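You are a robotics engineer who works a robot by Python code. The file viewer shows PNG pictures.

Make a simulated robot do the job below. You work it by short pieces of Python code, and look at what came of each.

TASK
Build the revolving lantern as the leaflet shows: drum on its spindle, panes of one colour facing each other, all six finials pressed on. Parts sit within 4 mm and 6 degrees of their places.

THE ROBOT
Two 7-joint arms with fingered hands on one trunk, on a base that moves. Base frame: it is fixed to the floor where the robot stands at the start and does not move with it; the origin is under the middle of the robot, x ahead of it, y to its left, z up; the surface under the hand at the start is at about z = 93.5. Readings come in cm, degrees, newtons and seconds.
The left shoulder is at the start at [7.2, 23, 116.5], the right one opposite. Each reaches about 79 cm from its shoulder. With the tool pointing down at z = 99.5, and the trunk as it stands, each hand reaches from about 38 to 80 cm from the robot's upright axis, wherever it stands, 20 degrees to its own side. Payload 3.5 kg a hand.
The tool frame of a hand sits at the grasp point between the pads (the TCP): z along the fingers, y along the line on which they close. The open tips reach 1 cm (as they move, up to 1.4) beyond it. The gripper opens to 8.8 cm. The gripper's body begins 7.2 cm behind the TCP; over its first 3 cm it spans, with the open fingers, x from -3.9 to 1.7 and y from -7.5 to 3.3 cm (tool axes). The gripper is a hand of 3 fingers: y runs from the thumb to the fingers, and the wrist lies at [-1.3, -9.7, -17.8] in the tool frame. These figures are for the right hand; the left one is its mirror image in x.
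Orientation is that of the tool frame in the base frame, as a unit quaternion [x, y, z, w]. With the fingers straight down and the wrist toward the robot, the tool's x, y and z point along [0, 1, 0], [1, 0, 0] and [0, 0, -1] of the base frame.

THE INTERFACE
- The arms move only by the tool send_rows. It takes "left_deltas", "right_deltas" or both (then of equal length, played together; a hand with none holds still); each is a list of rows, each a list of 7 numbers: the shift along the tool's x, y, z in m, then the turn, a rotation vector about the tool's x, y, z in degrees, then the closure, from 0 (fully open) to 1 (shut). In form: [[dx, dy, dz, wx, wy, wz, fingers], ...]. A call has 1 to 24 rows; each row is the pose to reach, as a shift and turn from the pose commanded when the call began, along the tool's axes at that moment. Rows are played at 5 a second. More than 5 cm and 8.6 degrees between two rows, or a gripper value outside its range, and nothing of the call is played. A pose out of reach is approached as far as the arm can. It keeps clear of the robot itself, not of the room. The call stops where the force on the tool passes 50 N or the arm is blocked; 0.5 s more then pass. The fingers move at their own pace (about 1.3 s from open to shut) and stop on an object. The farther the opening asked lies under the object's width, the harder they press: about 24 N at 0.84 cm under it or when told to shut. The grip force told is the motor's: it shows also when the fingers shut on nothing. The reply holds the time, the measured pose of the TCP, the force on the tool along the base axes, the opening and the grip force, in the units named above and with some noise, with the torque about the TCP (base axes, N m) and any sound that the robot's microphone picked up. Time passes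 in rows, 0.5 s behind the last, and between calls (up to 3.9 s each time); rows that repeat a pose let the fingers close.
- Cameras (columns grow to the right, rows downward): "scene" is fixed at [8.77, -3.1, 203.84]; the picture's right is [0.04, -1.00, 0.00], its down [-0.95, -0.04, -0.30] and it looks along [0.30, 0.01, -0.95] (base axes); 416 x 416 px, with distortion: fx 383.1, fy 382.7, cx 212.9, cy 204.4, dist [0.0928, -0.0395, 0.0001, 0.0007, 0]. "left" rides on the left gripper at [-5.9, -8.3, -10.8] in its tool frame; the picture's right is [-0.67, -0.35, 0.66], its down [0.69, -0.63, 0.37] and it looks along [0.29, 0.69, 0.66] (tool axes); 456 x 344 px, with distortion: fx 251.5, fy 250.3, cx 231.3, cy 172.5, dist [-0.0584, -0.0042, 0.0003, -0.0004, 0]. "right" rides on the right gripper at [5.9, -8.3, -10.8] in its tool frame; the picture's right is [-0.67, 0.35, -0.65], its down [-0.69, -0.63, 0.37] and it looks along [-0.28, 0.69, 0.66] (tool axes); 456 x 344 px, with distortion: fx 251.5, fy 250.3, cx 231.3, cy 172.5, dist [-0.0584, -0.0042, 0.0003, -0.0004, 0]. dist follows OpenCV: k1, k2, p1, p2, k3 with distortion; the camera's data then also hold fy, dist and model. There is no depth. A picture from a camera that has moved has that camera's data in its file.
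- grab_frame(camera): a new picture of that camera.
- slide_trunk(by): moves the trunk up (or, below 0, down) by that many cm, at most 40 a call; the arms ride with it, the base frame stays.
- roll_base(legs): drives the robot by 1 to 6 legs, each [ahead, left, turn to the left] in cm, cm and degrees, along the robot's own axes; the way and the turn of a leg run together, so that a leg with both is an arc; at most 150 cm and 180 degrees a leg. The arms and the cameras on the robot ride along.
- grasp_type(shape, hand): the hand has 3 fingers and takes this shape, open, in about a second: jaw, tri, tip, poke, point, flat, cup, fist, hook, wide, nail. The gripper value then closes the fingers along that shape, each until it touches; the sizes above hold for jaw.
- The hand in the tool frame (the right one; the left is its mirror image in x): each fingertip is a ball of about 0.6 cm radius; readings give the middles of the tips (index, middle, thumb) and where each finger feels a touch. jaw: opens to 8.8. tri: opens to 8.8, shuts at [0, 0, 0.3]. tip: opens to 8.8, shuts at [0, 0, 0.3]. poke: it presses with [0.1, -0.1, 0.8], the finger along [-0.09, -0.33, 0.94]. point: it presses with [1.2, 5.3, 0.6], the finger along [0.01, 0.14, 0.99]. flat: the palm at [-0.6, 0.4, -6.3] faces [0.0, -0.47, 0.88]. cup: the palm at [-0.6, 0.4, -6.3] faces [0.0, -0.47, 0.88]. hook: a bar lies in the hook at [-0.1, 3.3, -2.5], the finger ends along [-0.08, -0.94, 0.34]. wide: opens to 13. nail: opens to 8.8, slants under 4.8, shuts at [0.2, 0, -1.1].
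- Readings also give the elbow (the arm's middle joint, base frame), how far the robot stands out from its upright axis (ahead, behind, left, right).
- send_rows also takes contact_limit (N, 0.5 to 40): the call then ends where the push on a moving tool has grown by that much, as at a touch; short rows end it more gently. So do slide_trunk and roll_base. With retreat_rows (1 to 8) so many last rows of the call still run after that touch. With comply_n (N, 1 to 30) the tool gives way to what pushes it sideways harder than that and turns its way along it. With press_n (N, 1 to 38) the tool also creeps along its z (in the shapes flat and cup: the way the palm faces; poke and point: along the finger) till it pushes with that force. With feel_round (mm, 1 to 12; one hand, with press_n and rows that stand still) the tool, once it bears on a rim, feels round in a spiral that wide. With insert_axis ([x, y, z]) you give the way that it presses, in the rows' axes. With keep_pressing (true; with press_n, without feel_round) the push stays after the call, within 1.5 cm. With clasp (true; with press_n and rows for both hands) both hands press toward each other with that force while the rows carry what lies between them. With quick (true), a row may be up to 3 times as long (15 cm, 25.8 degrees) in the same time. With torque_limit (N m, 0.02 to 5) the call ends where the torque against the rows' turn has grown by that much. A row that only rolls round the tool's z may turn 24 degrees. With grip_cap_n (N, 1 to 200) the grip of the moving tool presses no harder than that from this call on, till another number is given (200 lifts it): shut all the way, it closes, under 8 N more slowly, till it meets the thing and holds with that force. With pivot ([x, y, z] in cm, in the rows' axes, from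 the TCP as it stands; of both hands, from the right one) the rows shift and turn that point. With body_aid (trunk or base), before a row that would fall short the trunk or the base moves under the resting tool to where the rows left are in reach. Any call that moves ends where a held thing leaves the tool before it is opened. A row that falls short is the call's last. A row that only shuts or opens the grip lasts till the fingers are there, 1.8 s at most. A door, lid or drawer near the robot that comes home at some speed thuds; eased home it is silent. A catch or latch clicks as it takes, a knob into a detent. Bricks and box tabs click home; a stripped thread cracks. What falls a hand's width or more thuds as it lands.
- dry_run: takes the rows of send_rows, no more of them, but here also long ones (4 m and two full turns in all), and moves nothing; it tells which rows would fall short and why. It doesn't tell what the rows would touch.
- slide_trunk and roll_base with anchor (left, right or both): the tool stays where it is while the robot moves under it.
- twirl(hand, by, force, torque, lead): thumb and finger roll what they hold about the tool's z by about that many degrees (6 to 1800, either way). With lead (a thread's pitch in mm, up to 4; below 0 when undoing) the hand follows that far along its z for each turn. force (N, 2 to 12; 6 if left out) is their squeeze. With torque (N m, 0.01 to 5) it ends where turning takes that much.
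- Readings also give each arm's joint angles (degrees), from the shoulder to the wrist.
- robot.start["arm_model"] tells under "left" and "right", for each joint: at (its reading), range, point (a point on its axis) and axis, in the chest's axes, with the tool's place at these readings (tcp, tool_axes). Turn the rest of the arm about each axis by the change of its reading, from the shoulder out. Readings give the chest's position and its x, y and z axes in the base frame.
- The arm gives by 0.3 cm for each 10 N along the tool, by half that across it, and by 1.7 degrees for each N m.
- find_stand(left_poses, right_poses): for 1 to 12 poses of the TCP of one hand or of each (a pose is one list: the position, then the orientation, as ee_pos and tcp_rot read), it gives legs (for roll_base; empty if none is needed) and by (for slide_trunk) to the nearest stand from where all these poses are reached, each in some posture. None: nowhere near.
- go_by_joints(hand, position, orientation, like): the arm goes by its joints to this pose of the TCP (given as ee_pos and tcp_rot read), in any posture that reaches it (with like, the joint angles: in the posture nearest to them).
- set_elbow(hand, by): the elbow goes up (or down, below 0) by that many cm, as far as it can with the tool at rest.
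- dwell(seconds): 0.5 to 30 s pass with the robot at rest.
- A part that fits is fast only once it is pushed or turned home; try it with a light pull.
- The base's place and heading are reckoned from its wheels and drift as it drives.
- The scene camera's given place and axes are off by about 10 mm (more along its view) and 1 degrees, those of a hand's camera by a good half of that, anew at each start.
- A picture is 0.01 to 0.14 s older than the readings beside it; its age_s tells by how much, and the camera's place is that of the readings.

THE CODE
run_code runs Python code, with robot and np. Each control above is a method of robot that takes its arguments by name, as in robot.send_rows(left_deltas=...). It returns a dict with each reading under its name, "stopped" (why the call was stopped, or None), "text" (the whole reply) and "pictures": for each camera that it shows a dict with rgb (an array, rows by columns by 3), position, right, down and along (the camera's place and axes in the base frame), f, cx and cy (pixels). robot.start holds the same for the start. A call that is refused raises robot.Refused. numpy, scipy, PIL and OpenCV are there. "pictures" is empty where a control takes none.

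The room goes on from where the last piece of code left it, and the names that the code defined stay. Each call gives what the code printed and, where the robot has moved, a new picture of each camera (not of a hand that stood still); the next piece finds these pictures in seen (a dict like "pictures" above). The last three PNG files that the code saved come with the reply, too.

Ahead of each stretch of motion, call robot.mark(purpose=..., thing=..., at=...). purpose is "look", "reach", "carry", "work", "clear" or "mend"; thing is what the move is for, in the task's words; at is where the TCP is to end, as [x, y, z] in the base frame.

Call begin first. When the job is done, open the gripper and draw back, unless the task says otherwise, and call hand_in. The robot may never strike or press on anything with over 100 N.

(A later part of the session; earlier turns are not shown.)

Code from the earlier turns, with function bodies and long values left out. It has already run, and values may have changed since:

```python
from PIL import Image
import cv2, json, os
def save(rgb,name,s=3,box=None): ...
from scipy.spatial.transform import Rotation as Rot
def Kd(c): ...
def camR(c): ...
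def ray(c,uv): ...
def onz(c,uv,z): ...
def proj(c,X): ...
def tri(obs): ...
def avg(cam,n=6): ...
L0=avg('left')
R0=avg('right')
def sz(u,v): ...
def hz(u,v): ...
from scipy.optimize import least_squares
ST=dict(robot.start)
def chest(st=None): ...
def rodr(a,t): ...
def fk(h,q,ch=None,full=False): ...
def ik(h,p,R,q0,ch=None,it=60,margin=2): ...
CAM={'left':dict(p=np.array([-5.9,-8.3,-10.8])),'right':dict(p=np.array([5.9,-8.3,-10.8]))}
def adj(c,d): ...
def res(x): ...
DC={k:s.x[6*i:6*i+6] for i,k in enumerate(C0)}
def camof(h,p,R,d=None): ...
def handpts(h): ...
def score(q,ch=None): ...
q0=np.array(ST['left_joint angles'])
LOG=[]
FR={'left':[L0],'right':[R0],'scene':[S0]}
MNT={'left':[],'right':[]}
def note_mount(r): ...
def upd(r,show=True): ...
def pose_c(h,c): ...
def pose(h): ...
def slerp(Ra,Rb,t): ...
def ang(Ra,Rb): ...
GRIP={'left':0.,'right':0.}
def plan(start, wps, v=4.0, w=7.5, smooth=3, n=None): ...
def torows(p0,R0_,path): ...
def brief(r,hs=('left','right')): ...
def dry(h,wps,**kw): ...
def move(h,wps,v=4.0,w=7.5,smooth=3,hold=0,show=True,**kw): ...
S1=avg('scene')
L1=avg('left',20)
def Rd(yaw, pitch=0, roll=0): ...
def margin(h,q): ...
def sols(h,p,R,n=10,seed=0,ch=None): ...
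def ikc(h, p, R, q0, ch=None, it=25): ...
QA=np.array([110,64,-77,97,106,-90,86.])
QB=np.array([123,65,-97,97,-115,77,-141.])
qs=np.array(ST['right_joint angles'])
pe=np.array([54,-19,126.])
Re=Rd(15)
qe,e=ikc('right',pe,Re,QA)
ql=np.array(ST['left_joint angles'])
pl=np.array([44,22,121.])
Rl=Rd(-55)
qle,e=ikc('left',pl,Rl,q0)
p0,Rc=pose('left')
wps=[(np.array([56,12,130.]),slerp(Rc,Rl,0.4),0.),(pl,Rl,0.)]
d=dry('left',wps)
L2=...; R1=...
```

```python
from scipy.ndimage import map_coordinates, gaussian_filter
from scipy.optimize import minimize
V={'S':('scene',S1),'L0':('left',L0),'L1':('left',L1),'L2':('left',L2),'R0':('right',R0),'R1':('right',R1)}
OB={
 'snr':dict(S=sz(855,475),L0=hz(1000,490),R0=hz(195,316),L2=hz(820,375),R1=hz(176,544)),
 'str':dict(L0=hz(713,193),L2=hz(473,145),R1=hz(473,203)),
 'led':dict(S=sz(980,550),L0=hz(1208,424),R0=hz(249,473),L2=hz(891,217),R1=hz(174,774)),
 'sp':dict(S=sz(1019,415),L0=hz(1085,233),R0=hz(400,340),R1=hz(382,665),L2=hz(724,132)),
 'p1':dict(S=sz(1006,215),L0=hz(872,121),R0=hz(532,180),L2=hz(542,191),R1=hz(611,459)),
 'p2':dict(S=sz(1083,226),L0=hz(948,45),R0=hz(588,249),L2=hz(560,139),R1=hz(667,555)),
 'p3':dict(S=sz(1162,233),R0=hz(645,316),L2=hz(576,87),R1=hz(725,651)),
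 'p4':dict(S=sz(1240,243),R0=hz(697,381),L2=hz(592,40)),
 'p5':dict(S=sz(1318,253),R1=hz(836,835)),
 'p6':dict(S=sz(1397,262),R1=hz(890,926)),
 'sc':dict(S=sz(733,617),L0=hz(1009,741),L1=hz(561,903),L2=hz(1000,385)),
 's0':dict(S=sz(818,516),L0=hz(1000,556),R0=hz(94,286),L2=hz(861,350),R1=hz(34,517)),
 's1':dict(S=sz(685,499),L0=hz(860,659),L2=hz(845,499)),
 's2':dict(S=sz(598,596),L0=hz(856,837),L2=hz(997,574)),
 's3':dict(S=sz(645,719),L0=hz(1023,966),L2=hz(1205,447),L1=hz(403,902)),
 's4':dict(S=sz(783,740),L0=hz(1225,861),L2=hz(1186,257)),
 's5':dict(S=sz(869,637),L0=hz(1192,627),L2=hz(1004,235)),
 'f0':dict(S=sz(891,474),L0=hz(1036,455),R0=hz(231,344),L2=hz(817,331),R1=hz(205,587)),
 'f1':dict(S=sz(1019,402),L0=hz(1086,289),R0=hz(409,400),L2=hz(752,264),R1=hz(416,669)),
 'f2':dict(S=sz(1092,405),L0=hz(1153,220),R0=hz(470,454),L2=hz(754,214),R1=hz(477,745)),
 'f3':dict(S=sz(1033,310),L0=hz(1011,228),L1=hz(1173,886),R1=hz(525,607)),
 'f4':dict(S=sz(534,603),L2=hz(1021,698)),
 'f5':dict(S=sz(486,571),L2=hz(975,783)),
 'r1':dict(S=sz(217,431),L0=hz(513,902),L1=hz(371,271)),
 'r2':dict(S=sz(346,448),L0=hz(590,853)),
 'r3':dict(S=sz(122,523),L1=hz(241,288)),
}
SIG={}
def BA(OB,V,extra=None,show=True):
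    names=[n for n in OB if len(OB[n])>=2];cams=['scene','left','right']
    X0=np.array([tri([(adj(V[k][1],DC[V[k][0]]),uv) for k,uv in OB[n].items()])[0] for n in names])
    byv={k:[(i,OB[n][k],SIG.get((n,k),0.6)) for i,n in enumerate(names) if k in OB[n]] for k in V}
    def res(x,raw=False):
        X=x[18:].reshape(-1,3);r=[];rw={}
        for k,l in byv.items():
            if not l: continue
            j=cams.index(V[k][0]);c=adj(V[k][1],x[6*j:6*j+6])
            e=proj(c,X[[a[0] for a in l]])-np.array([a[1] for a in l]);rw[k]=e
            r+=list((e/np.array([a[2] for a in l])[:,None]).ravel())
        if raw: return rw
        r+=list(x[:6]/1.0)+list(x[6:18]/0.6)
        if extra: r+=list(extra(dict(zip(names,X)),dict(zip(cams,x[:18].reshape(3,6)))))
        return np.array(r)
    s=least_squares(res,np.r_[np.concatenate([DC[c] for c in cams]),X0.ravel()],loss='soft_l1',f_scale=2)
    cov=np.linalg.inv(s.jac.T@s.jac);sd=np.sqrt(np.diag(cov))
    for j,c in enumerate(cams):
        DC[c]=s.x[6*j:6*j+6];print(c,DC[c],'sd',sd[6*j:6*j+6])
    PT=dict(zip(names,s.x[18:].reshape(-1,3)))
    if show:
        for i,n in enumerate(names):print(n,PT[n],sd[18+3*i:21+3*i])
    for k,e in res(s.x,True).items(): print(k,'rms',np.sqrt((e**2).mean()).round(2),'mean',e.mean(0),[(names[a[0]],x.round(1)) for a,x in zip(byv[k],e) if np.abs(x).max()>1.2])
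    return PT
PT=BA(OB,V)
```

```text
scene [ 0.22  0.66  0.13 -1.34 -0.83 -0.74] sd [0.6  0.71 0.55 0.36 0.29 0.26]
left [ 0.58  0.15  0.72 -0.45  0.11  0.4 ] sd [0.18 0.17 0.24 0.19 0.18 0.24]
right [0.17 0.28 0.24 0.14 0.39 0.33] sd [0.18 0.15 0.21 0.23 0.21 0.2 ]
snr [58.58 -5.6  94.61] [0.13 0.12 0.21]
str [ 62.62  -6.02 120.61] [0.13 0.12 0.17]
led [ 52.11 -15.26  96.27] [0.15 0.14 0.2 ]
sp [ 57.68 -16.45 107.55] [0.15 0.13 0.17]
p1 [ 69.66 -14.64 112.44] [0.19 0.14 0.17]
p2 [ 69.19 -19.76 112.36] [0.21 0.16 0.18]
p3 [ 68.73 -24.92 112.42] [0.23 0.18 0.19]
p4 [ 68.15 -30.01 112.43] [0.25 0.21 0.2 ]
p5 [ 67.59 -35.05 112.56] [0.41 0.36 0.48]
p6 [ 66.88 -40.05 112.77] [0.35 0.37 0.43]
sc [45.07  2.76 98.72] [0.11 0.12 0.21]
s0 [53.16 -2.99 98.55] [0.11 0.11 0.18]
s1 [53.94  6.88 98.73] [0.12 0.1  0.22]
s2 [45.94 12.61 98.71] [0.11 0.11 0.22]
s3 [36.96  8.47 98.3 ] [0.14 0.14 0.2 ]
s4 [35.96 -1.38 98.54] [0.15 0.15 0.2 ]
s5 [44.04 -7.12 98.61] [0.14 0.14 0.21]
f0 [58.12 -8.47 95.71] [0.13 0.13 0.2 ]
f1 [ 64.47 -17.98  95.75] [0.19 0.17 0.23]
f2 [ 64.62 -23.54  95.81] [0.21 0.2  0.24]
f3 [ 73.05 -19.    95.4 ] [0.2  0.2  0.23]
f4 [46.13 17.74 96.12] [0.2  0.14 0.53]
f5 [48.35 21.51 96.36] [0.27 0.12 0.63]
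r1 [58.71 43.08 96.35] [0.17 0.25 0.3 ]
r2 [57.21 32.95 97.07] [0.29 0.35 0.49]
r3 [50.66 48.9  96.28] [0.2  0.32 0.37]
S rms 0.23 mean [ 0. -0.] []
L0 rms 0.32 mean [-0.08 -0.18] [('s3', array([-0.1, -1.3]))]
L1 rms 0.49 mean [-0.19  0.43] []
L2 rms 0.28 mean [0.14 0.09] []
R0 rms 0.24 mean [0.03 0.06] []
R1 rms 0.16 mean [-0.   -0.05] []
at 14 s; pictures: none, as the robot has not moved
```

```python
from PIL import ImageDraw
def cal(k): return adj(V[k][1],DC[V[k][0]])
def calh(h,c): return adj(c,DC[h])
def sample(c,X,img=None):
    uv=proj(c,X.reshape(-1,3)).reshape(X.shape[:-1]+(2,)).astype(np.float32)
    return cv2.remap(c['rgb'] if img is None else img,uv[...,0],uv[...,1],cv2.INTER_CUBIC)
def patch(c,ctr,half,ex=(0,-1,0),ey=(-1,0,0),n=400,grid=1.0,halfy=None,circles=()):
    # view of the plane through ctr; picture right=ex, down=ey
    halfy=halfy or half;ny=int(n*halfy/half)
    a,b=np.meshgrid(np.linspace(-half,half,n),np.linspace(-halfy,halfy,ny))
    X=np.array(ctr,float)+a[...,None]*np.array(ex,float)+b[...,None]*np.array(ey,float)
    im=Image.fromarray(sample(c,X));d=ImageDraw.Draw(im,'RGBA');s=(n-1)/(2*half)
    if grid:
        for k in range(-int(half/grid),int(half/grid)+1):
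            x=(n-1)/2+k*grid*s;d.line([(x,0),(x,ny)],fill=(0,255,255,150 if k==0 else 60))
        for k in range(-int(halfy/grid),int(halfy/grid)+1):
            y=(ny-1)/2+k*grid*s;d.line([(0,y),(n,y)],fill=(0,255,255,150 if k==0 else 60))
    for r in circles: d.ellipse([(n-1)/2-r*s,(ny-1)/2-r*s,(n-1)/2+r*s,(ny-1)/2+r*s],outline=(0,0,255,200))
    return im
def vpatch(c,ctr,half,halfy=None,n=400,grid=1.0):
    v=np.array(ctr,float)-c['position'];v[2]=0;v/=np.linalg.norm(v)
    return patch(c,ctr,half,ex=(v[1],-v[0],0),ey=(0,0,-1),n=n,grid=grid,halfy=halfy)
def sheet(ims,name,cols=4):
    w=max(i.width for i in ims);h=max(i.height for i in ims);rows=(len(ims)+cols-1)//cols
    S=Image.new('RGB',(w*min(cols,len(ims)),h*rows))
    for k,i in enumerate(ims):S.paste(i,(k%cols*w,k//cols*h))
    S.save(name)
sheet([patch(cal('L0'),PT['sc'],2,grid=.5),patch(cal('L2'),PT['sc'],2,grid=.5),patch(cal('L1'),PT['sc'],2,grid=.5),patch(cal('L0'),PT['s4'],2,grid=.5),
 patch(cal('L2'),PT['s3'],2,grid=.5),patch(cal('R1'),PT['s0'],2,grid=.5),patch(cal('R1'),PT['led'],4),patch(cal('L2'),PT['led'],4),
 vpatch(cal('L2'),PT['sc']-[0,0,2],4),vpatch(cal('L2'),PT['led']-[0,0,1],4),vpatch(cal('L2'),PT['f1'],3),vpatch(cal('R0'),PT['f1'],3)],'a.png')
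sheet([vpatch(cal(k),PT[n]*[1,1,0]+[0,0,103],3,11,n=260) for n,k in (('sp','R0'),('sp','R1'),('sp','L2'),('p1','R1'),('p1','L2'),('p1','L0'))],'b.png',6)
```

```text
at 14 s; pictures: a.png, b.png
```

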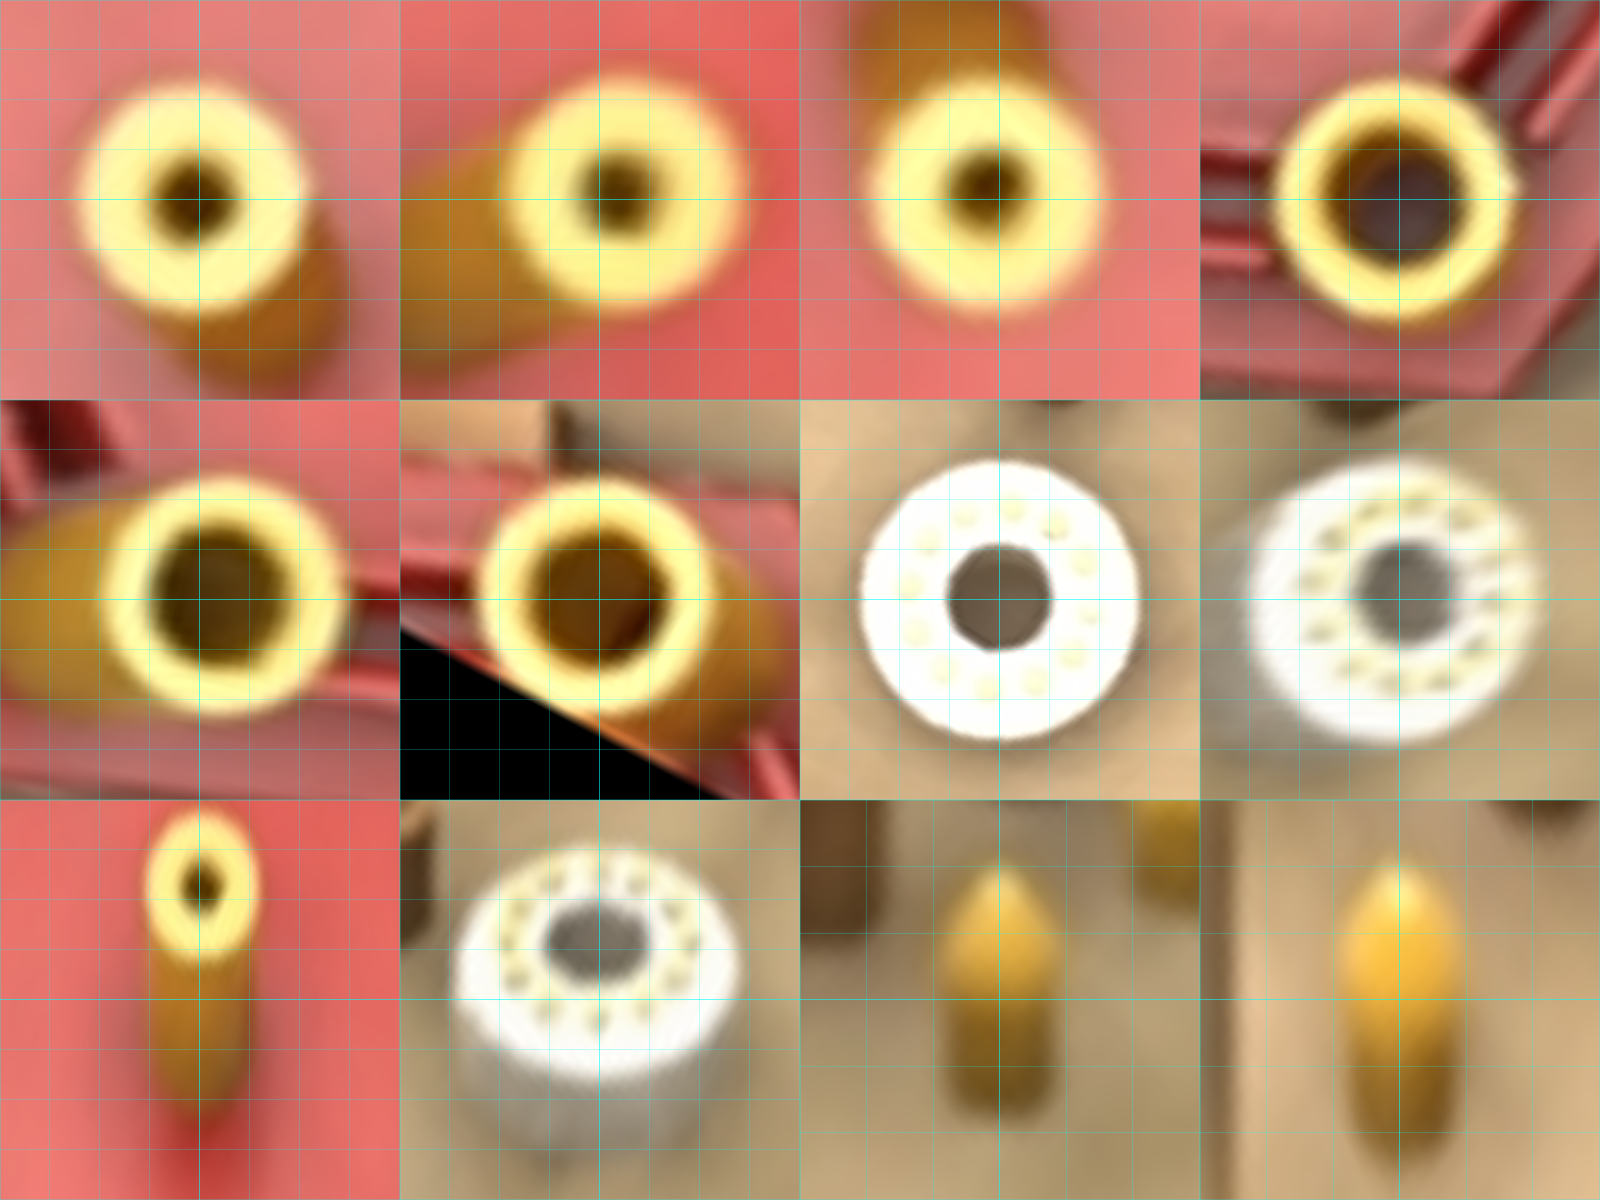

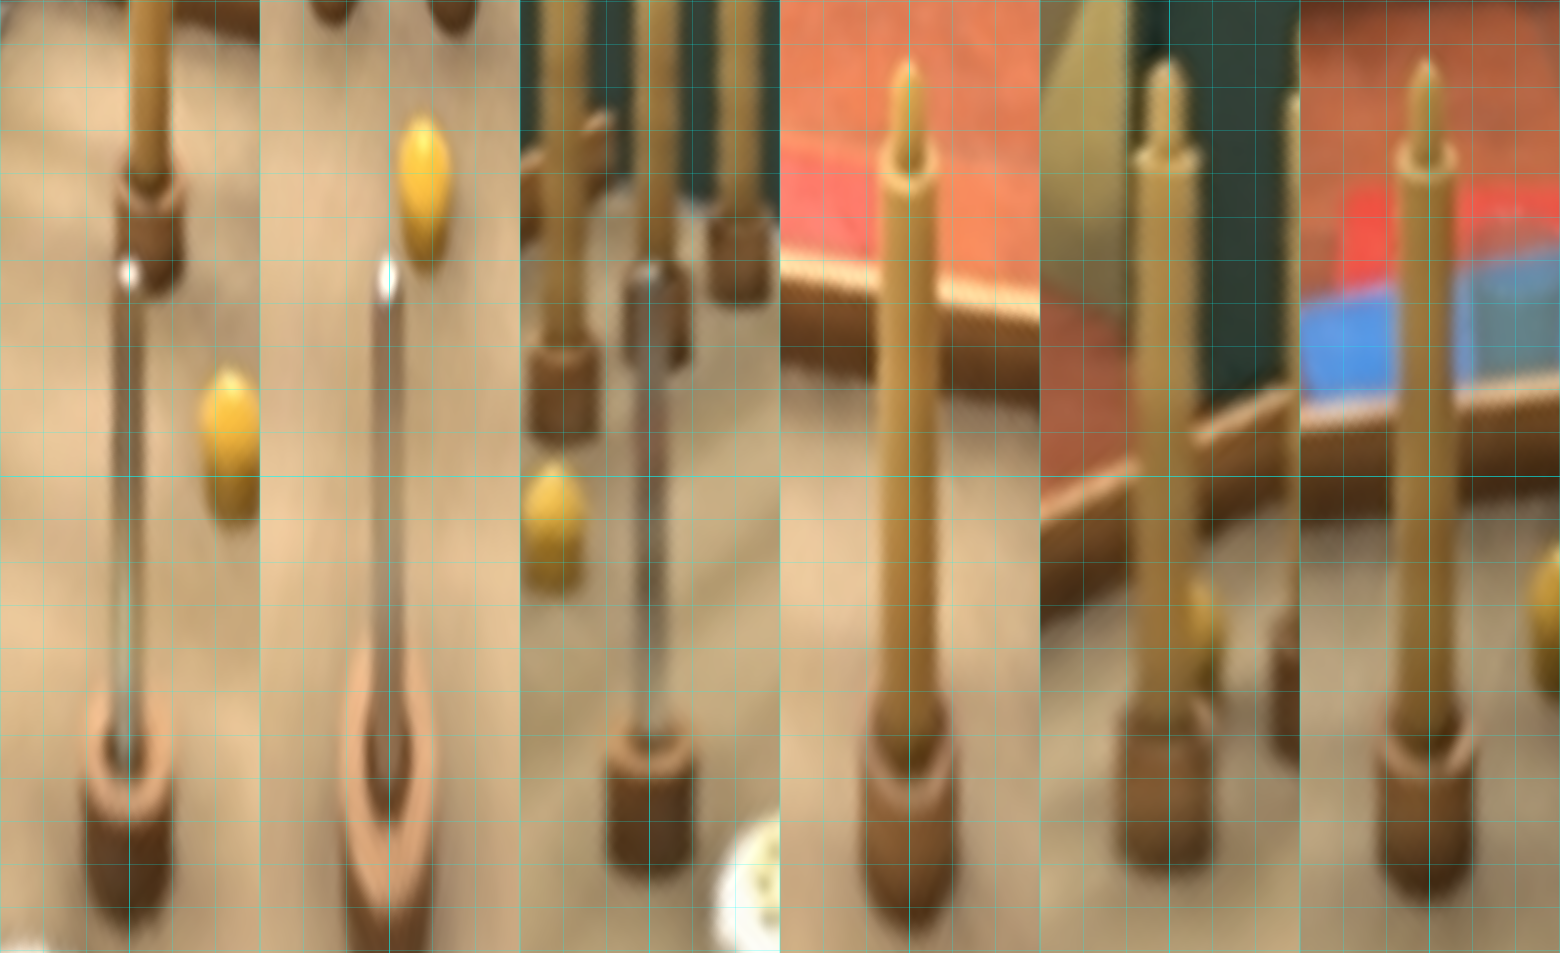

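```python
def interp(img,uv): return map_coordinates(img,[uv[:,1],uv[:,0]],order=3,mode='nearest',prefilter=False)
from scipy.ndimage import spline_filter
def chan(c,w=(0,1,0)): return spline_filter(c['rgb'].astype(float)@np.array(w,float))
def fit_circ(c,X,rs,w=(0,1,0),arc=None,d=0.12,free_r=True,ax=None):
    # rs: list of (radius,sign) ; sign=+1: brighter outside
    img=chan(c,w);th=np.linspace(0,2*np.pi,48,endpoint=False) if arc is None else np.radians(arc)
    U=np.c_[np.cos(th),np.sin(th),0*th]
    def f(x):
        C=np.array(X,float)+[x[0],x[1],0];s=0
        for i,(r,sg) in enumerate(rs):
            r=r+(x[2+i] if free_r else 0)
            g=sg*(interp(img,proj(c,C+U*(r+d)))-interp(img,proj(c,C+U*(r-d))))
            s+=np.mean(np.sign(g)*np.sqrt(np.abs(g)+4))
        return -s
    n=2+(len(rs) if free_r else 0)
    best=min(([a,b]+[0]*(n-2) for a in (-.3,-.15,0,.15,.3) for b in (-.3,-.15,0,.15,.3)),key=f)
    s=minimize(f,best,method='Nelder-Mead',options=dict(initial_simplex=np.r_[[best],best+np.eye(n)*0.05],xatol=1e-3,fatol=1e-3))
    C=np.array(X,float)+[s.x[0],s.x[1],0]
    return C,proj(c,C)[0],np.array([r for r,_ in rs])+(s.x[2:] if free_r else 0),-s.fun
for n in ['sc','s0','s1','s2','s3','s4','s5','led']:
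    rs=[(.42,1),(1.17,-1)] if n=='sc' else [(1.05,1),(2.8,-1)] if n=='led' else [(.72,1),(1.2,-1)]
    for k in OB[n]:
        if n=='led' and k=='L2': rs=[(1.05,1)]
        C,uv,rr,sc=fit_circ(cal(k),PT[n],rs,w=(0,0,1) if n=='led' else (0,1,0),d=0.2 if k=='S' else 0.12)
        print(n,k,C-PT[n],uv-OB[n][k],rr,round(sc,1))
        OB[n][k]=list(uv);SIG[n,k]=0.25
        if n=='led': rs=[(1.05,1),(2.8,-1)]
def hexprior(P,D):
    S=np.array([P['s%d'%i] for i in range(6)]);c=S.mean(0);z=(S[:,0]-c[0])+1j*(S[:,1]-c[1])
    m=np.mean(z*np.exp(-1j*np.radians(60)*np.arange(6)));e=z-m*np.exp(1j*np.radians(60)*np.arange(6))
    return np.r_[e.real,e.imag,S[:,2]-c[2],(P['sc']-c)[:2]]/0.02
PT=BA(OB,V,hexprior)
S=np.array([PT['s%d'%i] for i in range(6)]);print(np.linalg.norm(S-S.mean(0),axis=1),np.degrees(np.arctan2(*(S-S.mean(0))[:,[1,0]].T)))
for h in MNT: print(h,np.array([m[0] for m in MNT[h]]),[np.degrees(Rot.from_matrix(CAM[h]['R'].T@m[1]).as_rotvec()) for m in MNT[h]])
```

```text
sc S [-0.01  0.03  0.  ] [-0.11 -0.43] [0.35 1.13] 19.6
sc L0 [-0.01  0.06  0.  ] [-0.27  0.1 ] [0.4  1.12] 21.8
sc L1 [0.08 0.12 0.  ] [-0.19  0.17] [0.39 1.14] 20.5
sc L2 [ 0.06 -0.22  0.  ] [-0.38 -0.17] [0.4  1.14] 20.3
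s0 S [-0.02 -0.    0.  ] [-0.06  0.24] [0.64 1.22] 18.8
s0 L0 [0.01 0.01 0.  ] [-0.29 -0.23] [0.7  1.18] 19.7
s0 R0 [0.09 0.06 0.  ] [ 0.05 -0.39] [0.69 1.19] 21.4
s0 L2 [ 0.12 -0.26  0.  ] [-0.79 -0.86] [0.66 1.2 ] 16.8
s0 R1 [0.02 0.03 0.  ] [-0.03 -0.1 ] [0.71 1.17] 24.5
s1 S [0.09 0.02 0.  ] [-0.   -0.18] [0.61 1.22] 18.0
s1 L0 [0.11 0.03 0.  ] [-0.6  -0.54] [0.69 1.19] 18.2
s1 L2 [ 0.16 -0.08  0.  ] [-0.68 -0.22] [0.67 1.18] 18.7
s2 S [0.05 0.06 0.  ] [-0.1   0.06] [0.62 1.22] 19.3
s2 L0 [0.04 0.08 0.  ] [-0.59  0.  ] [0.69 1.18] 21.0
s2 L2 [ 0.08 -0.02  0.  ] [-0.6  -0.04] [0.69 1.18] 22.5
s3 S [0.1  0.12 0.  ] [-0.19 -0.06] [0.63 1.22] 19.0
s3 L0 [0.01 0.25 0.  ] [-1.57 -0.39] [0.71 1.19] 23.9
s3 L2 [ 0.03 -0.22  0.  ] [-0.34 -0.69] [0.71 1.19] 23.1
s3 L1 [-0.11  0.22  0.  ] [-1.82  0.26] [0.69 1.22] 19.5
s4 S [0.03 0.05 0.  ] [-0.18 -0.07] [0.66 1.23] 20.5
s4 L0 [0.01 0.05 0.  ] [-0.65 -0.21] [0.72 1.18] 24.1
s4 L2 [ 0.07 -0.19  0.  ] [-0.36 -0.9 ] [0.7  1.18] 20.3
s5 S [0.02 0.   0.  ] [-0.09 -0.29] [0.62 1.21] 20.2
s5 L0 [0.03 0.01 0.  ] [-0.26 -0.27] [0.72 1.17] 23.1
s5 L2 [ 0.09 -0.18  0.  ] [-0.34 -0.6 ] [0.66 1.16] 17.2
led S [-0.08  0.03  0.  ] [0.   0.16] [1.   2.77] 20.1
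led L0 [-0.04  0.03  0.  ] [-0.07  0.15] [1.06 2.78] 20.7
led R0 [-0.02 -0.03  0.  ] [0.04 0.23] [1.04 2.8 ] 20.9
led L2 [ 0.12 -0.14  0.  ] [-0.68 -0.11] [1.04] 8.3
led R1 [0.02 0.   0.  ] [-0.04  0.01] [1.06 2.78] 23.9
scene [ 0.57  0.87 -0.   -1.28 -0.98 -0.73] sd [0.49 0.64 0.46 0.33 0.24 0.2 ]
left [ 0.84  0.14  0.61 -0.5  -0.11  0.5 ] sd [0.13 0.11 0.19 0.14 0.13 0.17]
right [0.1  0.37 0.19 0.1  0.43 0.36] sd [0.15 0.11 0.17 0.19 0.19 0.16]
snr [58.53 -5.64 94.49] [0.11 0.1  0.18]
str [ 62.5   -6.11 120.58] [0.11 0.09 0.14]
led [ 52.04 -15.32  96.16] [0.1  0.11 0.12]
sp [ 57.59 -16.51 107.47] [0.12 0.11 0.15]
p1 [ 69.58 -14.72 112.39] [0.16 0.11 0.15]
p2 [ 69.12 -19.83 112.3 ] [0.18 0.13 0.16]
p3 [ 68.65 -25.   112.37] [0.19 0.15 0.17]
p4 [ 68.09 -30.09 112.38] [0.21 0.18 0.18]
p5 [ 67.56 -35.2  112.43] [0.37 0.33 0.45]
p6 [ 66.81 -40.18 112.67] [0.31 0.34 0.4 ]
sc [44.97  2.73 98.72] [0.08 0.08 0.12]
s0 [53.06 -3.06 98.63] [0.07 0.07 0.1 ]
s1 [54.02  6.85 98.63] [0.05 0.05 0.1 ]
s2 [45.91 12.65 98.63] [0.07 0.07 0.1 ]
s3 [36.84  8.52 98.62] [0.11 0.1  0.1 ]
s4 [35.88 -1.4  98.62] [0.12 0.11 0.1 ]
s5 [43.98 -7.18 98.62] [0.1 0.1 0.1]
f0 [58.07 -8.51 95.59] [0.11 0.1  0.18]
f1 [ 64.43 -18.04  95.63] [0.17 0.14 0.21]
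f2 [ 64.58 -23.61  95.68] [0.18 0.16 0.22]
f3 [ 73.04 -19.09  95.29] [0.17 0.17 0.2 ]
f4 [46.06 17.76 95.94] [0.19 0.12 0.5 ]
f5 [48.3  21.54 96.16] [0.25 0.11 0.59]
r1 [58.72 43.22 96.27] [0.14 0.23 0.27]
r2 [57.14 32.97 97.1 ] [0.28 0.34 0.45]
r3 [50.65 49.05 96.23] [0.17 0.29 0.34]
S rms 0.23 mean [-0.03  0.04] []
L0 rms 0.3 mean [-0.08 -0.17] []
L1 rms 0.49 mean [-0.28  0.4 ] []
L2 rms 0.26 mean [0.2  0.04] []
R0 rms 0.27 mean [0.08 0.08] []
R1 rms 0.2 mean [ 0.04 -0.1 ] []
[9.97 9.96 9.96 9.96 9.97 9.96] [ -35.51   24.45   84.46  144.45 -155.52  -95.57]
left [[ -5.85  -8.52 -10.77]] [array([ 0.,  0., -0.])]
right [[  5.8   -8.1  -10.72]] [array([0., 0., 0.])]
at 14 s; pictures: none, as the robot has not moved
```

```python
L3=avg('left',8)
with np.printoptions(precision=3):
    print(pose_c('left',L2)[0],pose_c('left',L3)[0],ST['left_ee_pos'],ang(pose_c('left',L2)[1],pose_c('left',L3)[1]))
    print(pose('right')[0],ST['right_ee_pos'],ang(pose('right')[1],Re),np.degrees(Rot.from_matrix(pose('right')[1].T@Rot.from_quat(ST['right_tcp_rot']).as_matrix()).as_rotvec()),np.degrees(Rot.from_matrix(pose('left')[1].T@Rot.from_quat(ST['left_tcp_rot']).as_matrix()).as_rotvec()))
    for n in ['s0','s2','s3','s4']:
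        print(n,[fit_circ(calh('left',c),PT[n],[(.7,1),(1.18,-1)])[0]-PT[n] for c in (L2,L3)])
for h,c in (('left',L3),('right',R1)):
    p,R=pose_c(h,c);T=p+np.array(ST[h+'_fingertips'])@R.T
    print(h,ST[h+'_fingertips'],(proj(calh(h,c),T)+.5)*3-.5)
```

```text
[ 43.916  22.084 121.273] [ 43.798  22.063 121.189] [43.92, 22.28, 121.17] 0.10822398092430328
[ 53.974 -18.956 125.944] [54.0, -18.94, 126.09] 0.07376377068090008 [-0.077  0.216 -0.051] [ 0.148 -0.044 -0.011]
s0 [array([ 0.039, -0.044,  0.   ]), array([ 0.014, -0.034,  0.   ])]
s2 [array([-0.001, -0.026,  0.   ]), array([-0.026, -0.04 ,  0.   ])]
s3 [array([-0.008, -0.026,  0.   ]), array([-0.027, -0.028,  0.   ])]
s4 [array([0.024, 0.013, 0.   ]), array([0.025, 0.037, 0.   ])]
left [[-0.52, 4.92, 0.18], [0.9, 4.99, 0.29], [-0.05, -4.99, 0.11]] [[615.66 479.59]
 [580.44 521.55]
 [786.52 912.42]]
right [[0.51, 4.94, 0.11], [-0.86, 5.03, 0.29], [0.01, -5.06, 0.06]] [[730.57 476.68]
 [763.72 516.65]
 [545.99 900.5 ]]
at 14 s; pictures: none, as the robot has not moved
```

```python
def mark(purpose,thing,at): robot.mark(purpose=purpose,thing=thing,at=[round(float(x),1) for x in at])
Rw=Rd(20)
sp=PT['sp'].copy()
tgt=np.r_[sp[:2],110.]-Rw@np.array([-0.15,0,0])
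mark('reach','spindle',[*tgt[:2],103.8])
move('right',[(tgt+[0,0,3],Rw,0.6),(tgt,Rw,0.6)])
R2=avg('right',6);print(pose('right')[0],tgt,ST['right_fingertips'])
save(R2['rgb'],'r.png',3)
c=calh('right',R2);p,R=pose('right')
print((proj(c,np.r_[p+np.array(ST['right_fingertips'])@R.T,[sp]])+.5)*3-.5)
```

```text
t 16.0 stopped: None
  right pos [57.83, -16.37, 110.14] F [-0.1, -0.2, 0.1] T [-0.01, 0.01, 0.01] open 3.59 gf 0.1 q [91.1, 63.2, -54.8, 97.7, 104.4, -91.1, 63.2]
  | right joints allow a turn about the tool's z of: [110.0, -90.0]
[ 57.88 -16.29 110.05] [ 57.54 -16.37 110.  ] [[0.47, 2.32, 0.35], [-0.88, 2.39, 0.28], [0.0, -2.64, 0.34]]
[[686.46 554.86]
 [731.36 592.68]
 [604.36 765.29]
 [592.14 692.36]]
at 16 s; pictures: scene, right, r.png
```

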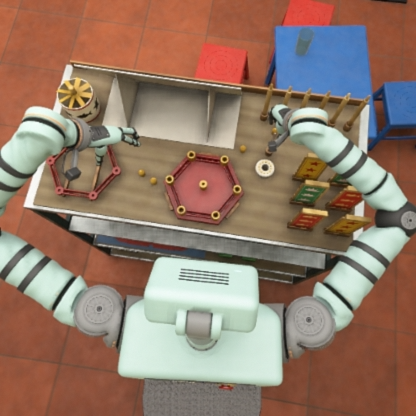

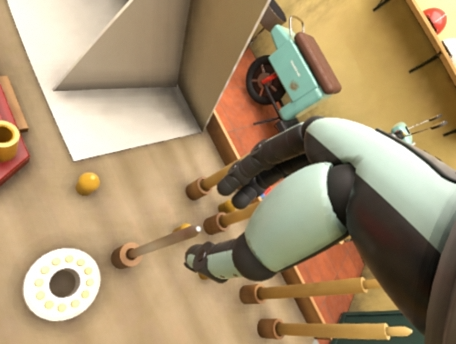

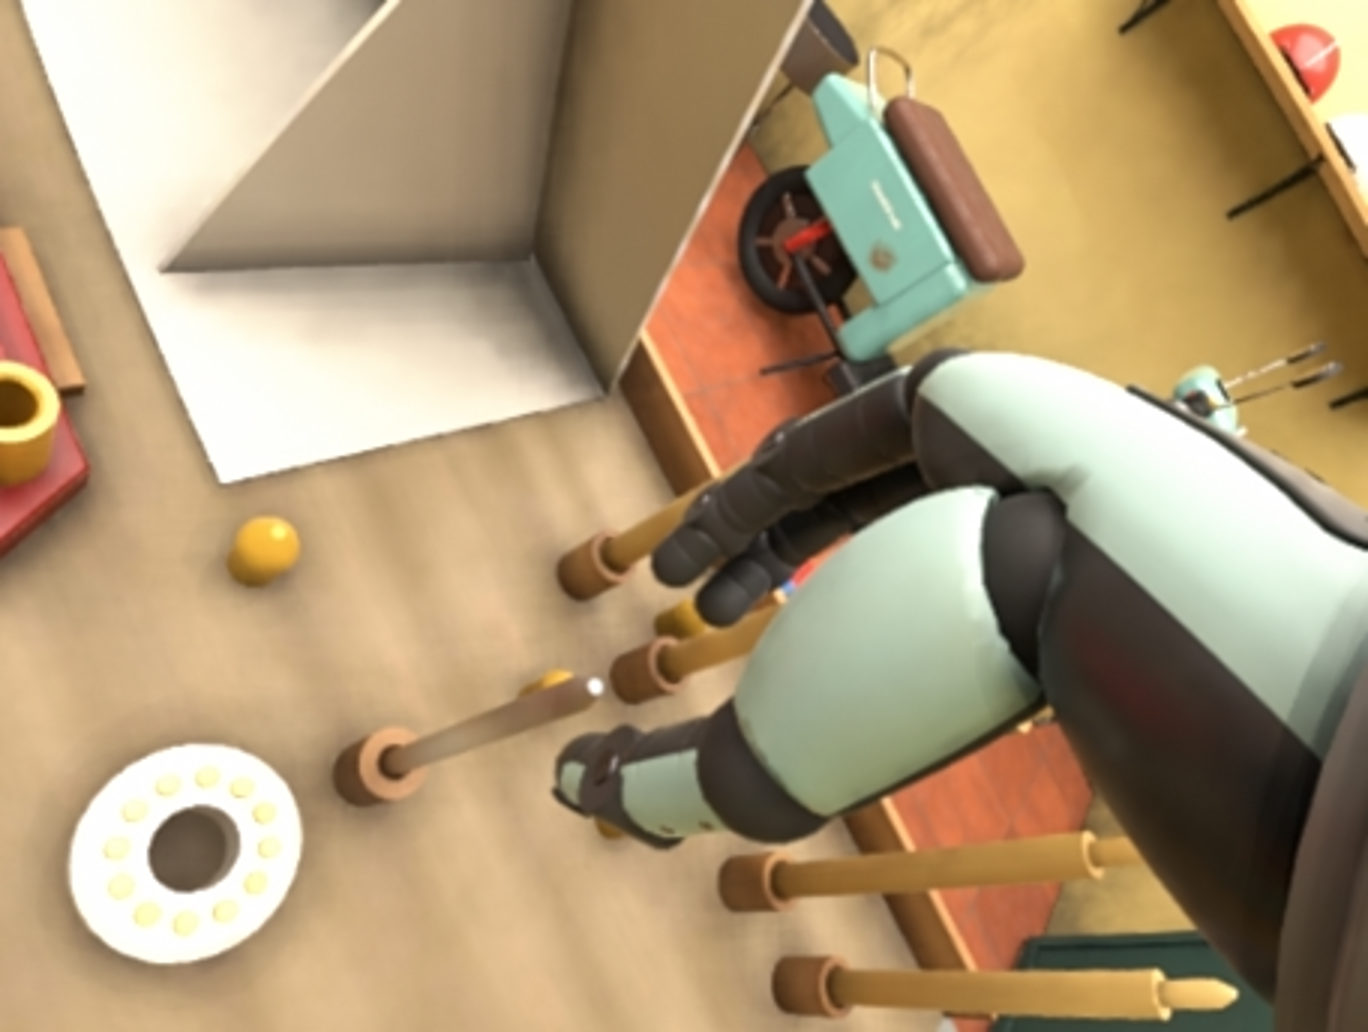

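```python
R2b=avg('right',6);print(pose('right')[0],ang(pose('right')[1],Rw),np.degrees(Rot.from_matrix(pose('right')[1]@Rw.T).as_rotvec()))
V['R2']=('right',R2b)
OB['snr']['R2']=hz(221,485);OB['sp']['R2']=hz(595,686);OB['p4']['R2']=hz(1238,994)
C,uv,rr,sc=fit_circ(cal('R2'),PT['led'],[(1.05,1),(2.8,-1)],w=(0,0,1));print(C-PT['led'],rr);OB['led']['R2']=list(uv);SIG['led','R2']=.25
# holder of the spindle
OB['hs']={}
for k in ('R2','R1','R0','L0'):
    C,uv,rr,sc=fit_circ(cal(k),[*PT['sp'][:2],96.7],[(1.0,-1)],w=(1,0,0));print(k,C,rr,sc)
OB['brace']=dict(R2=hz(162,271),R1=hz(118,398),R0=hz(117,207),L0=hz(889,560),L2=hz(793,485))
OB['sfr']=dict(R2=hz(606,398),R1=hz(464,438),R0=hz(402,228),L0=hz(866,328))
PT=BA(OB,V,hexprior)
```

```text
[ 57.88 -16.29 110.05] 0.36202780543983304 [-0.17 -0.16 -0.28]
[0.16 0.06 0.  ] [1.09 2.74]
R2 [ 57.66 -16.42  96.7 ] [1.08] 6.090191298248352
R1 [ 57.53 -16.45  96.7 ] [1.08] 5.280743975899161
R0 [ 57.58 -16.45  96.7 ] [1.08] 4.133817481519389
L0 [ 57.53 -16.47  96.7 ] [1.07] 3.726910632736763
scene [ 0.54  1.26  0.25 -1.07 -0.99 -0.65] sd [0.49 0.66 0.4  0.34 0.24 0.18]
left [ 0.9   0.2   0.7  -0.43 -0.17  0.56] sd [0.12 0.1  0.17 0.13 0.12 0.14]
right [-0.08  0.43  0.15  0.25  0.62  0.3 ] sd [0.1  0.08 0.14 0.13 0.08 0.11]
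snr [58.49 -5.62 94.47] [0.09 0.08 0.17]
str [ 62.41  -6.06 120.54] [0.11 0.08 0.13]
led [ 52.1  -15.26  96.09] [0.09 0.08 0.13]
sp [ 57.57 -16.42 107.47] [0.11 0.09 0.14]
p1 [ 69.51 -14.66 112.4 ] [0.15 0.1  0.14]
p2 [ 69.05 -19.77 112.31] [0.17 0.12 0.16]
p3 [ 68.58 -24.93 112.39] [0.18 0.13 0.16]
p4 [ 65.09 -29.66 114.39] [0.31 0.17 0.17]
p5 [ 67.45 -35.08 112.51] [0.38 0.32 0.44]
p6 [ 66.71 -40.06 112.74] [0.31 0.33 0.37]
sc [44.99  2.76 98.7 ] [0.07 0.06 0.12]
s0 [53.06 -3.03 98.6 ] [0.06 0.06 0.1 ]
s1 [54.04  6.87 98.6 ] [0.04 0.04 0.1 ]
s2 [45.95 12.66 98.6 ] [0.06 0.06 0.1 ]
s3 [36.89  8.56 98.59] [0.09 0.08 0.1 ]
s4 [35.92 -1.34 98.59] [0.1  0.09 0.1 ]
s5 [44.   -7.13 98.59] [0.09 0.08 0.1 ]
f0 [58.07 -8.47 95.59] [0.11 0.09 0.18]
f1 [ 64.42 -18.    95.65] [0.15 0.12 0.21]
f2 [ 64.58 -23.56  95.69] [0.17 0.14 0.22]
f3 [ 73.02 -19.03  95.31] [0.15 0.15 0.2 ]
f4 [46.1  17.77 95.93] [0.19 0.12 0.49]
f5 [48.34 21.54 96.16] [0.25 0.1  0.59]
r1 [58.77 43.16 96.32] [0.13 0.22 0.26]
r2 [57.19 32.94 97.12] [0.28 0.34 0.45]
r3 [50.72 48.97 96.3 ] [0.15 0.28 0.33]
brace [60.4   2.56 94.5 ] [0.09 0.08 0.16]
sfr [77.77 -7.37 94.17] [0.46 0.14 0.45]
S rms 0.82 mean [-0.02  0.23] [('p4', array([0.6, 5.5]))]
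L0 rms 0.39 mean [-0.09 -0.18] []
L1 rms 0.45 mean [-0.24  0.38] []
L2 rms 2.15 mean [ 0.26 -0.6 ] [('p4', array([  2. , -13.7]))]
R0 rms 0.46 mean [-0.03  0.31] [('p4', array([0.8, 1.5]))]
R1 rms 0.26 mean [ 0.09 -0.1 ] []
R2 rms 8.21 mean [ 0.01 -4.75] [('p4', array([ -0. , -28.4]))]
at 16 s; pictures: none, as the robot has not moved
```

```python
OB['p5']['R2']=OB['p4'].pop('R2');OB.pop('hs')
PT=BA(OB,V,hexprior,show=False)
for n in ('sp','sc','led','p1','p4','p5','p6','snr','f0'):print(n,PT[n])
for l in LOG: print(l['time'],l['chest position'],l['robot x, y, heading'],l['chest axes'][0],l['right_ee_pos'])
print(LOG[-1]['text'])
```

```text
scene [ 0.61  1.04  0.01 -1.18 -0.97 -0.85] sd [0.49 0.65 0.38 0.33 0.24 0.17]
left [ 0.91  0.1   0.63 -0.56 -0.18  0.38] sd [0.12 0.1  0.16 0.13 0.12 0.14]
right [-0.02  0.5   0.08  0.35  0.7   0.28] sd [0.1  0.08 0.14 0.12 0.08 0.11]
S rms 0.23 mean [-0.02  0.05] []
L0 rms 0.35 mean [-0.05 -0.2 ] []
L1 rms 0.46 mean [-0.26  0.38] []
L2 rms 0.25 mean [0.18 0.03] []
R0 rms 0.38 mean [-0.08  0.32] []
R1 rms 0.29 mean [ 0.07 -0.2 ] []
R2 rms 0.37 mean [ 0.06 -0.15] []
sp [ 57.62 -16.5  107.47]
sc [44.99  2.68 98.7 ]
led [ 52.13 -15.33  96.13]
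p1 [ 69.64 -14.69 112.4 ]
p4 [ 68.21 -30.09 112.4 ]
p5 [ 67.64 -35.3  112.4 ]
p6 [ 66.79 -40.15 112.81]
snr [58.54 -5.67 94.46]
f0 [58.13 -8.53 95.58]
3.5 [1.9, -0.1, 113.73] [0.1, 0.14, -0.1] [0.9879, 0.0001, -0.155] [37.49, -27.65, 129.7]
9.1 [1.83, -0.02, 113.59] [0.1, 0.14, -0.1] [0.9877, 0.0, -0.1563] [37.55, -27.68, 129.75]
14.1 [1.8, 0.16, 114.09] [0.1, 0.14, -0.1] [0.9884, 0.0, -0.152] [54.0, -18.94, 126.09]
16.0 [1.83, 0.16, 114.09] [0.1, 0.14, -0.1] [0.9883, 0.0, -0.1523] [57.83, -16.37, 110.14]
time: 16.0
left_ee_pos: [43.94, 22.28, 121.17]
left_tcp_rot: [0.954, 0.3, -0.004, 0.003]
left_force: [1.4, -0.3, 0.3]
left_ft_torque: [0.01, -0.02, -0.02]
left_opening: 8.78
left_grip_force: 0.1
left_shape: jaw
left_fingertips: [[-0.52, 4.92, 0.18], [0.9, 4.99, 0.29], [-0.05, -4.99, 0.11]]
left_joint angles: [92.5, 84.9, -40.7, 105.6, 148.3, -99.4, 28.5]
left_elbow: [22.35, 48.55, 123.44]
right_ee_pos: [57.83, -16.37, 110.14]
right_tcp_rot: [0.575, 0.818, 0.0, 0.002]
right_force: [-0.1, -0.2, 0.1]
right_ft_torque: [-0.01, 0.01, 0.01]
right_opening: 3.59
right_grip_force: 0.1
right_shape: jaw
right_fingertips: [[0.47, 2.32, 0.35], [-0.88, 2.39, 0.28], [0.0, -2.64, 0.34]]
right_joint angles: [91.1, 63.2, -54.8, 97.7, 104.4, -91.1, 63.2]
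right_elbow: [31.38, -42.0, 119.45]
right joints allow a turn about the tool's z of: [110.0, -90.0]
trunk travel left (down, up): [-21.5, 24.0]
robot x, y, heading: [0.1, 0.14, -0.1]
stands out: [63.3, 23.0, 55.5, 48.9]
chest position: [1.83, 0.16, 114.09]
chest axes: [[0.9883, 0.0, -0.1523], [0.0, 1.0, -0.0003], [0.1523, 0.0003, 0.9883]]
at 16 s; pictures: none, as the robot has not moved
```

```python
CMD={}
def rec(h,r):
    c=robot.grab_frame(camera=h)['pictures'][h]
    Rt=Rot.from_quat(r[h+'_tcp_rot']).as_matrix()
    MNT[h].append((Rt.T@(c['position']-np.array(r[h+'_ee_pos'])),camR(c)@Rt))
    return pose_c(h,c)
def move(h,wps,v=4.0,w=7.5,smooth=3,hold=0,show=True,tail=(),**kw):
    p0,R0_=pose(h);path=plan((p0,R0_,GRIP[h]),wps,v,w,smooth);path+= [path[-1]]*hold
    path+=[(path[-1][0],path[-1][1],g) for g in tail]
    nc=int(np.ceil(len(path)/24));sz_=int(np.ceil(len(path)/nc));N=len(path)
    while path:
        seg,path=path[:sz_],path[sz_:]
        r=upd(robot.send_rows(**{h+'_deltas':torows(p0,R0_,seg)},**kw));GRIP[h]=seg[-1][2]
        p0,R0_=seg[-1][:2]
        if r['stopped']: break
    p,R=rec(h,r);r['p']=p;r['R']=R
    if show: 
        brief(r,(h,));print('  rows',N,'at',p,'err',p-wps[-1][0],'rot err',np.degrees(Rot.from_matrix(R@wps[-1][1].T).as_rotvec()))
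    return r
sp=PT['sp'].copy()
tgt=np.r_[sp[:2],103.8]-Rw@np.array([-0.15,0,0])
r=move('right',[(tgt,Rw,0.72)],v=2.5)
R3=avg('right',6);L4=avg('left',4)
save(R3['rgb'],'r.png',4,(60,120,330,320))
c=calh('right',R3);p,R=pose('right');print(p,ST['right_fingertips'])
print((proj(c,np.r_[p+np.array(ST['right_fingertips'])@R.T,[sp],[[*sp[:2],103.5]]])+.5-[60,120])*4-.5)
```

```text
t 19.2 stopped: stopped in row 5 (right hand): the arm was blocked (forearm on something outside); the commanded pose is now the measured one
  right pos [57.58, -16.51, 104.61] F [-0.5, 0.4, -0.3] T [-0.02, -0.01, 0.05] open 2.61 gf 0.0 q [85.7, 64.7, -59.0, 101.7, 96.8, -81.5, 62.0]
  | right joints allow a turn about the tool's z of: [120.0, -100.0]
  | the right forearm leant on something, up to 60 N
  | hardest press of base, trunk or arm so far: 59 N
  | stops so far: 1
  | stopped in row 5 (right hand): the arm was blocked (forearm on something outside); the commanded pose is now the measured one
  rows 5 at [ 57.57 -16.57 104.32] err [-0.   -0.21  0.52] rot err [ 0.12 -0.11  0.27]
[ 57.57 -16.57 104.32] [[0.43, 1.83, 0.2], [-0.85, 1.78, 0.28], [-0.05, -1.98, 0.2]]
[[675.29 274.54]
 [724.57 330.99]
 [600.3  490.85]
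 [823.81 299.49]
 [624.86 383.58]]
at 19 s; hardest press of base, trunk or arm so far: 59 N; pictures: scene, right, r.png
```

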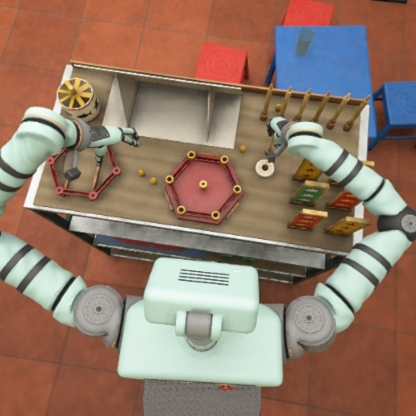

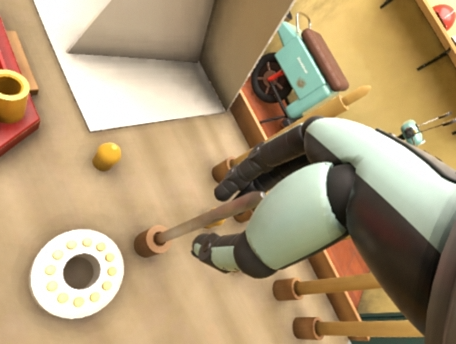

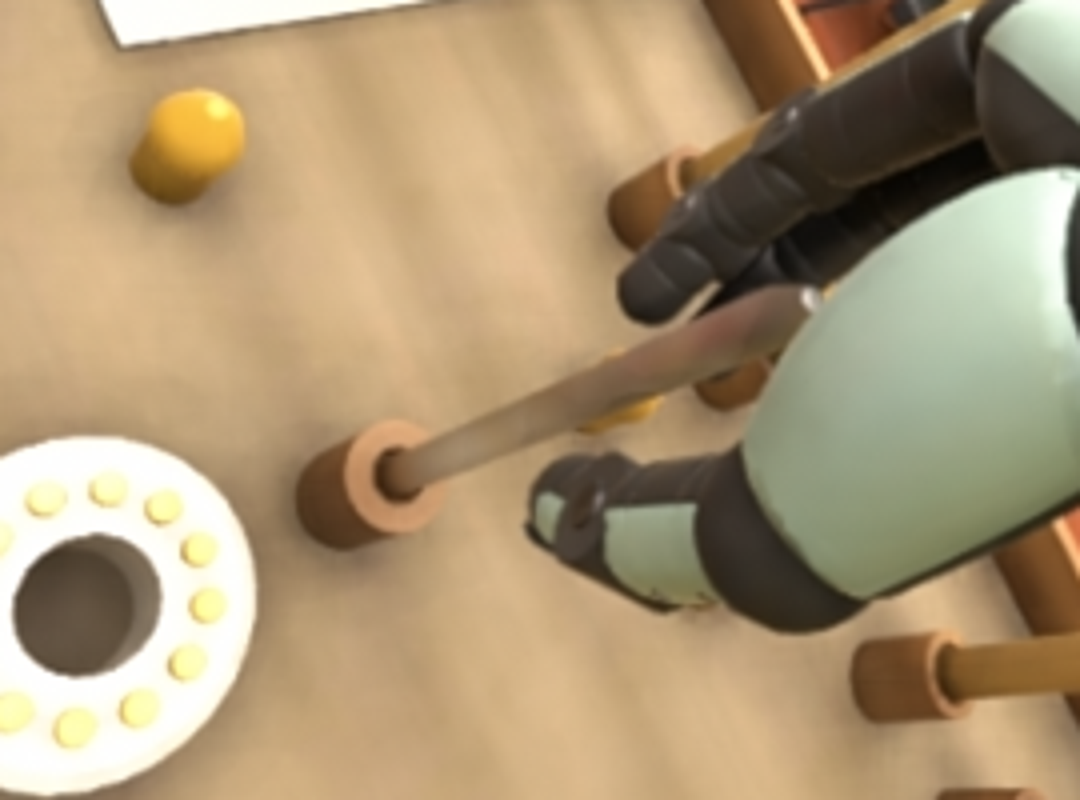

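```python
print(ST['right_elbow'],ST['right_joint angles'])
print(fk('right',ST['right_joint angles'],full=True)[2])
S2=avg('scene',6)
a=Image.fromarray(S1['rgb']).crop((270,120,416,260)).resize((730,700),Image.BICUBIC);b=Image.fromarray(S2['rgb']).crop((270,120,416,260)).resize((730,700),Image.BICUBIC)
sheet([a,b],'a.png',2)
save(avg('left',6)['rgb'],'l.png',5,(200,0,456,130))
# pane top corners
for n,o in {'Y1l':dict(S=sz(1153,497),R0=hz(468,497)),'Y1r':dict(S=sz(1247,506),R0=hz(556,585)),'G1l':dict(S=sz(1142,604),R0=hz(342,603)),'G1r':dict(S=sz(1239,614),R0=hz(452,708)),'R1l':dict(S=sz(1131,718),R0=hz(170,753)),'R1r':dict(S=sz(1231,729),R0=hz(310,880))}.items():
    print(n,*tri([(cal(k),uv) for k,uv in o.items()]))
```

```text
[30.81, -43.14, 117.79] [85.7, 64.7, -59.0, 101.7, 96.8, -81.5, 62.0]
[[  5.46 -17.2  113.86]
 [  7.69 -23.39 115.32]
 [ 13.93 -29.88 115.94]
 [ 30.53 -43.05 117.91]
 [ 37.9  -37.15 119.62]
 [ 48.54 -21.16 122.62]
 [ 51.67 -20.   118.25]]
Y1l [ 49.52 -24.39 112.5 ] [array([-0.2,  0.1]), array([0.4, 0. ])]
Y1r [ 49.11 -30.06 112.65] [array([-0.8,  0.1]), array([1.2, 0.7])]
G1l [ 41.92 -23.53 113.07] [array([-0.2,  0.4]), array([ 1.1, -0.5])]
G1r [ 42.06 -29.63 111.74] [array([-0.9,  0.4]), array([2. , 0.3])]
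R1l [ 34.51 -22.75 113.57] [array([-0.1, -0.2]), array([-0.2,  0.7])]
R1r [ 33.47 -27.94 115.87] [array([-0.5, -0.2]), array([0.8, 1.2])]
at 19 s; hardest press of base, trunk or arm so far: 59 N; pictures: a.png, l.png
```

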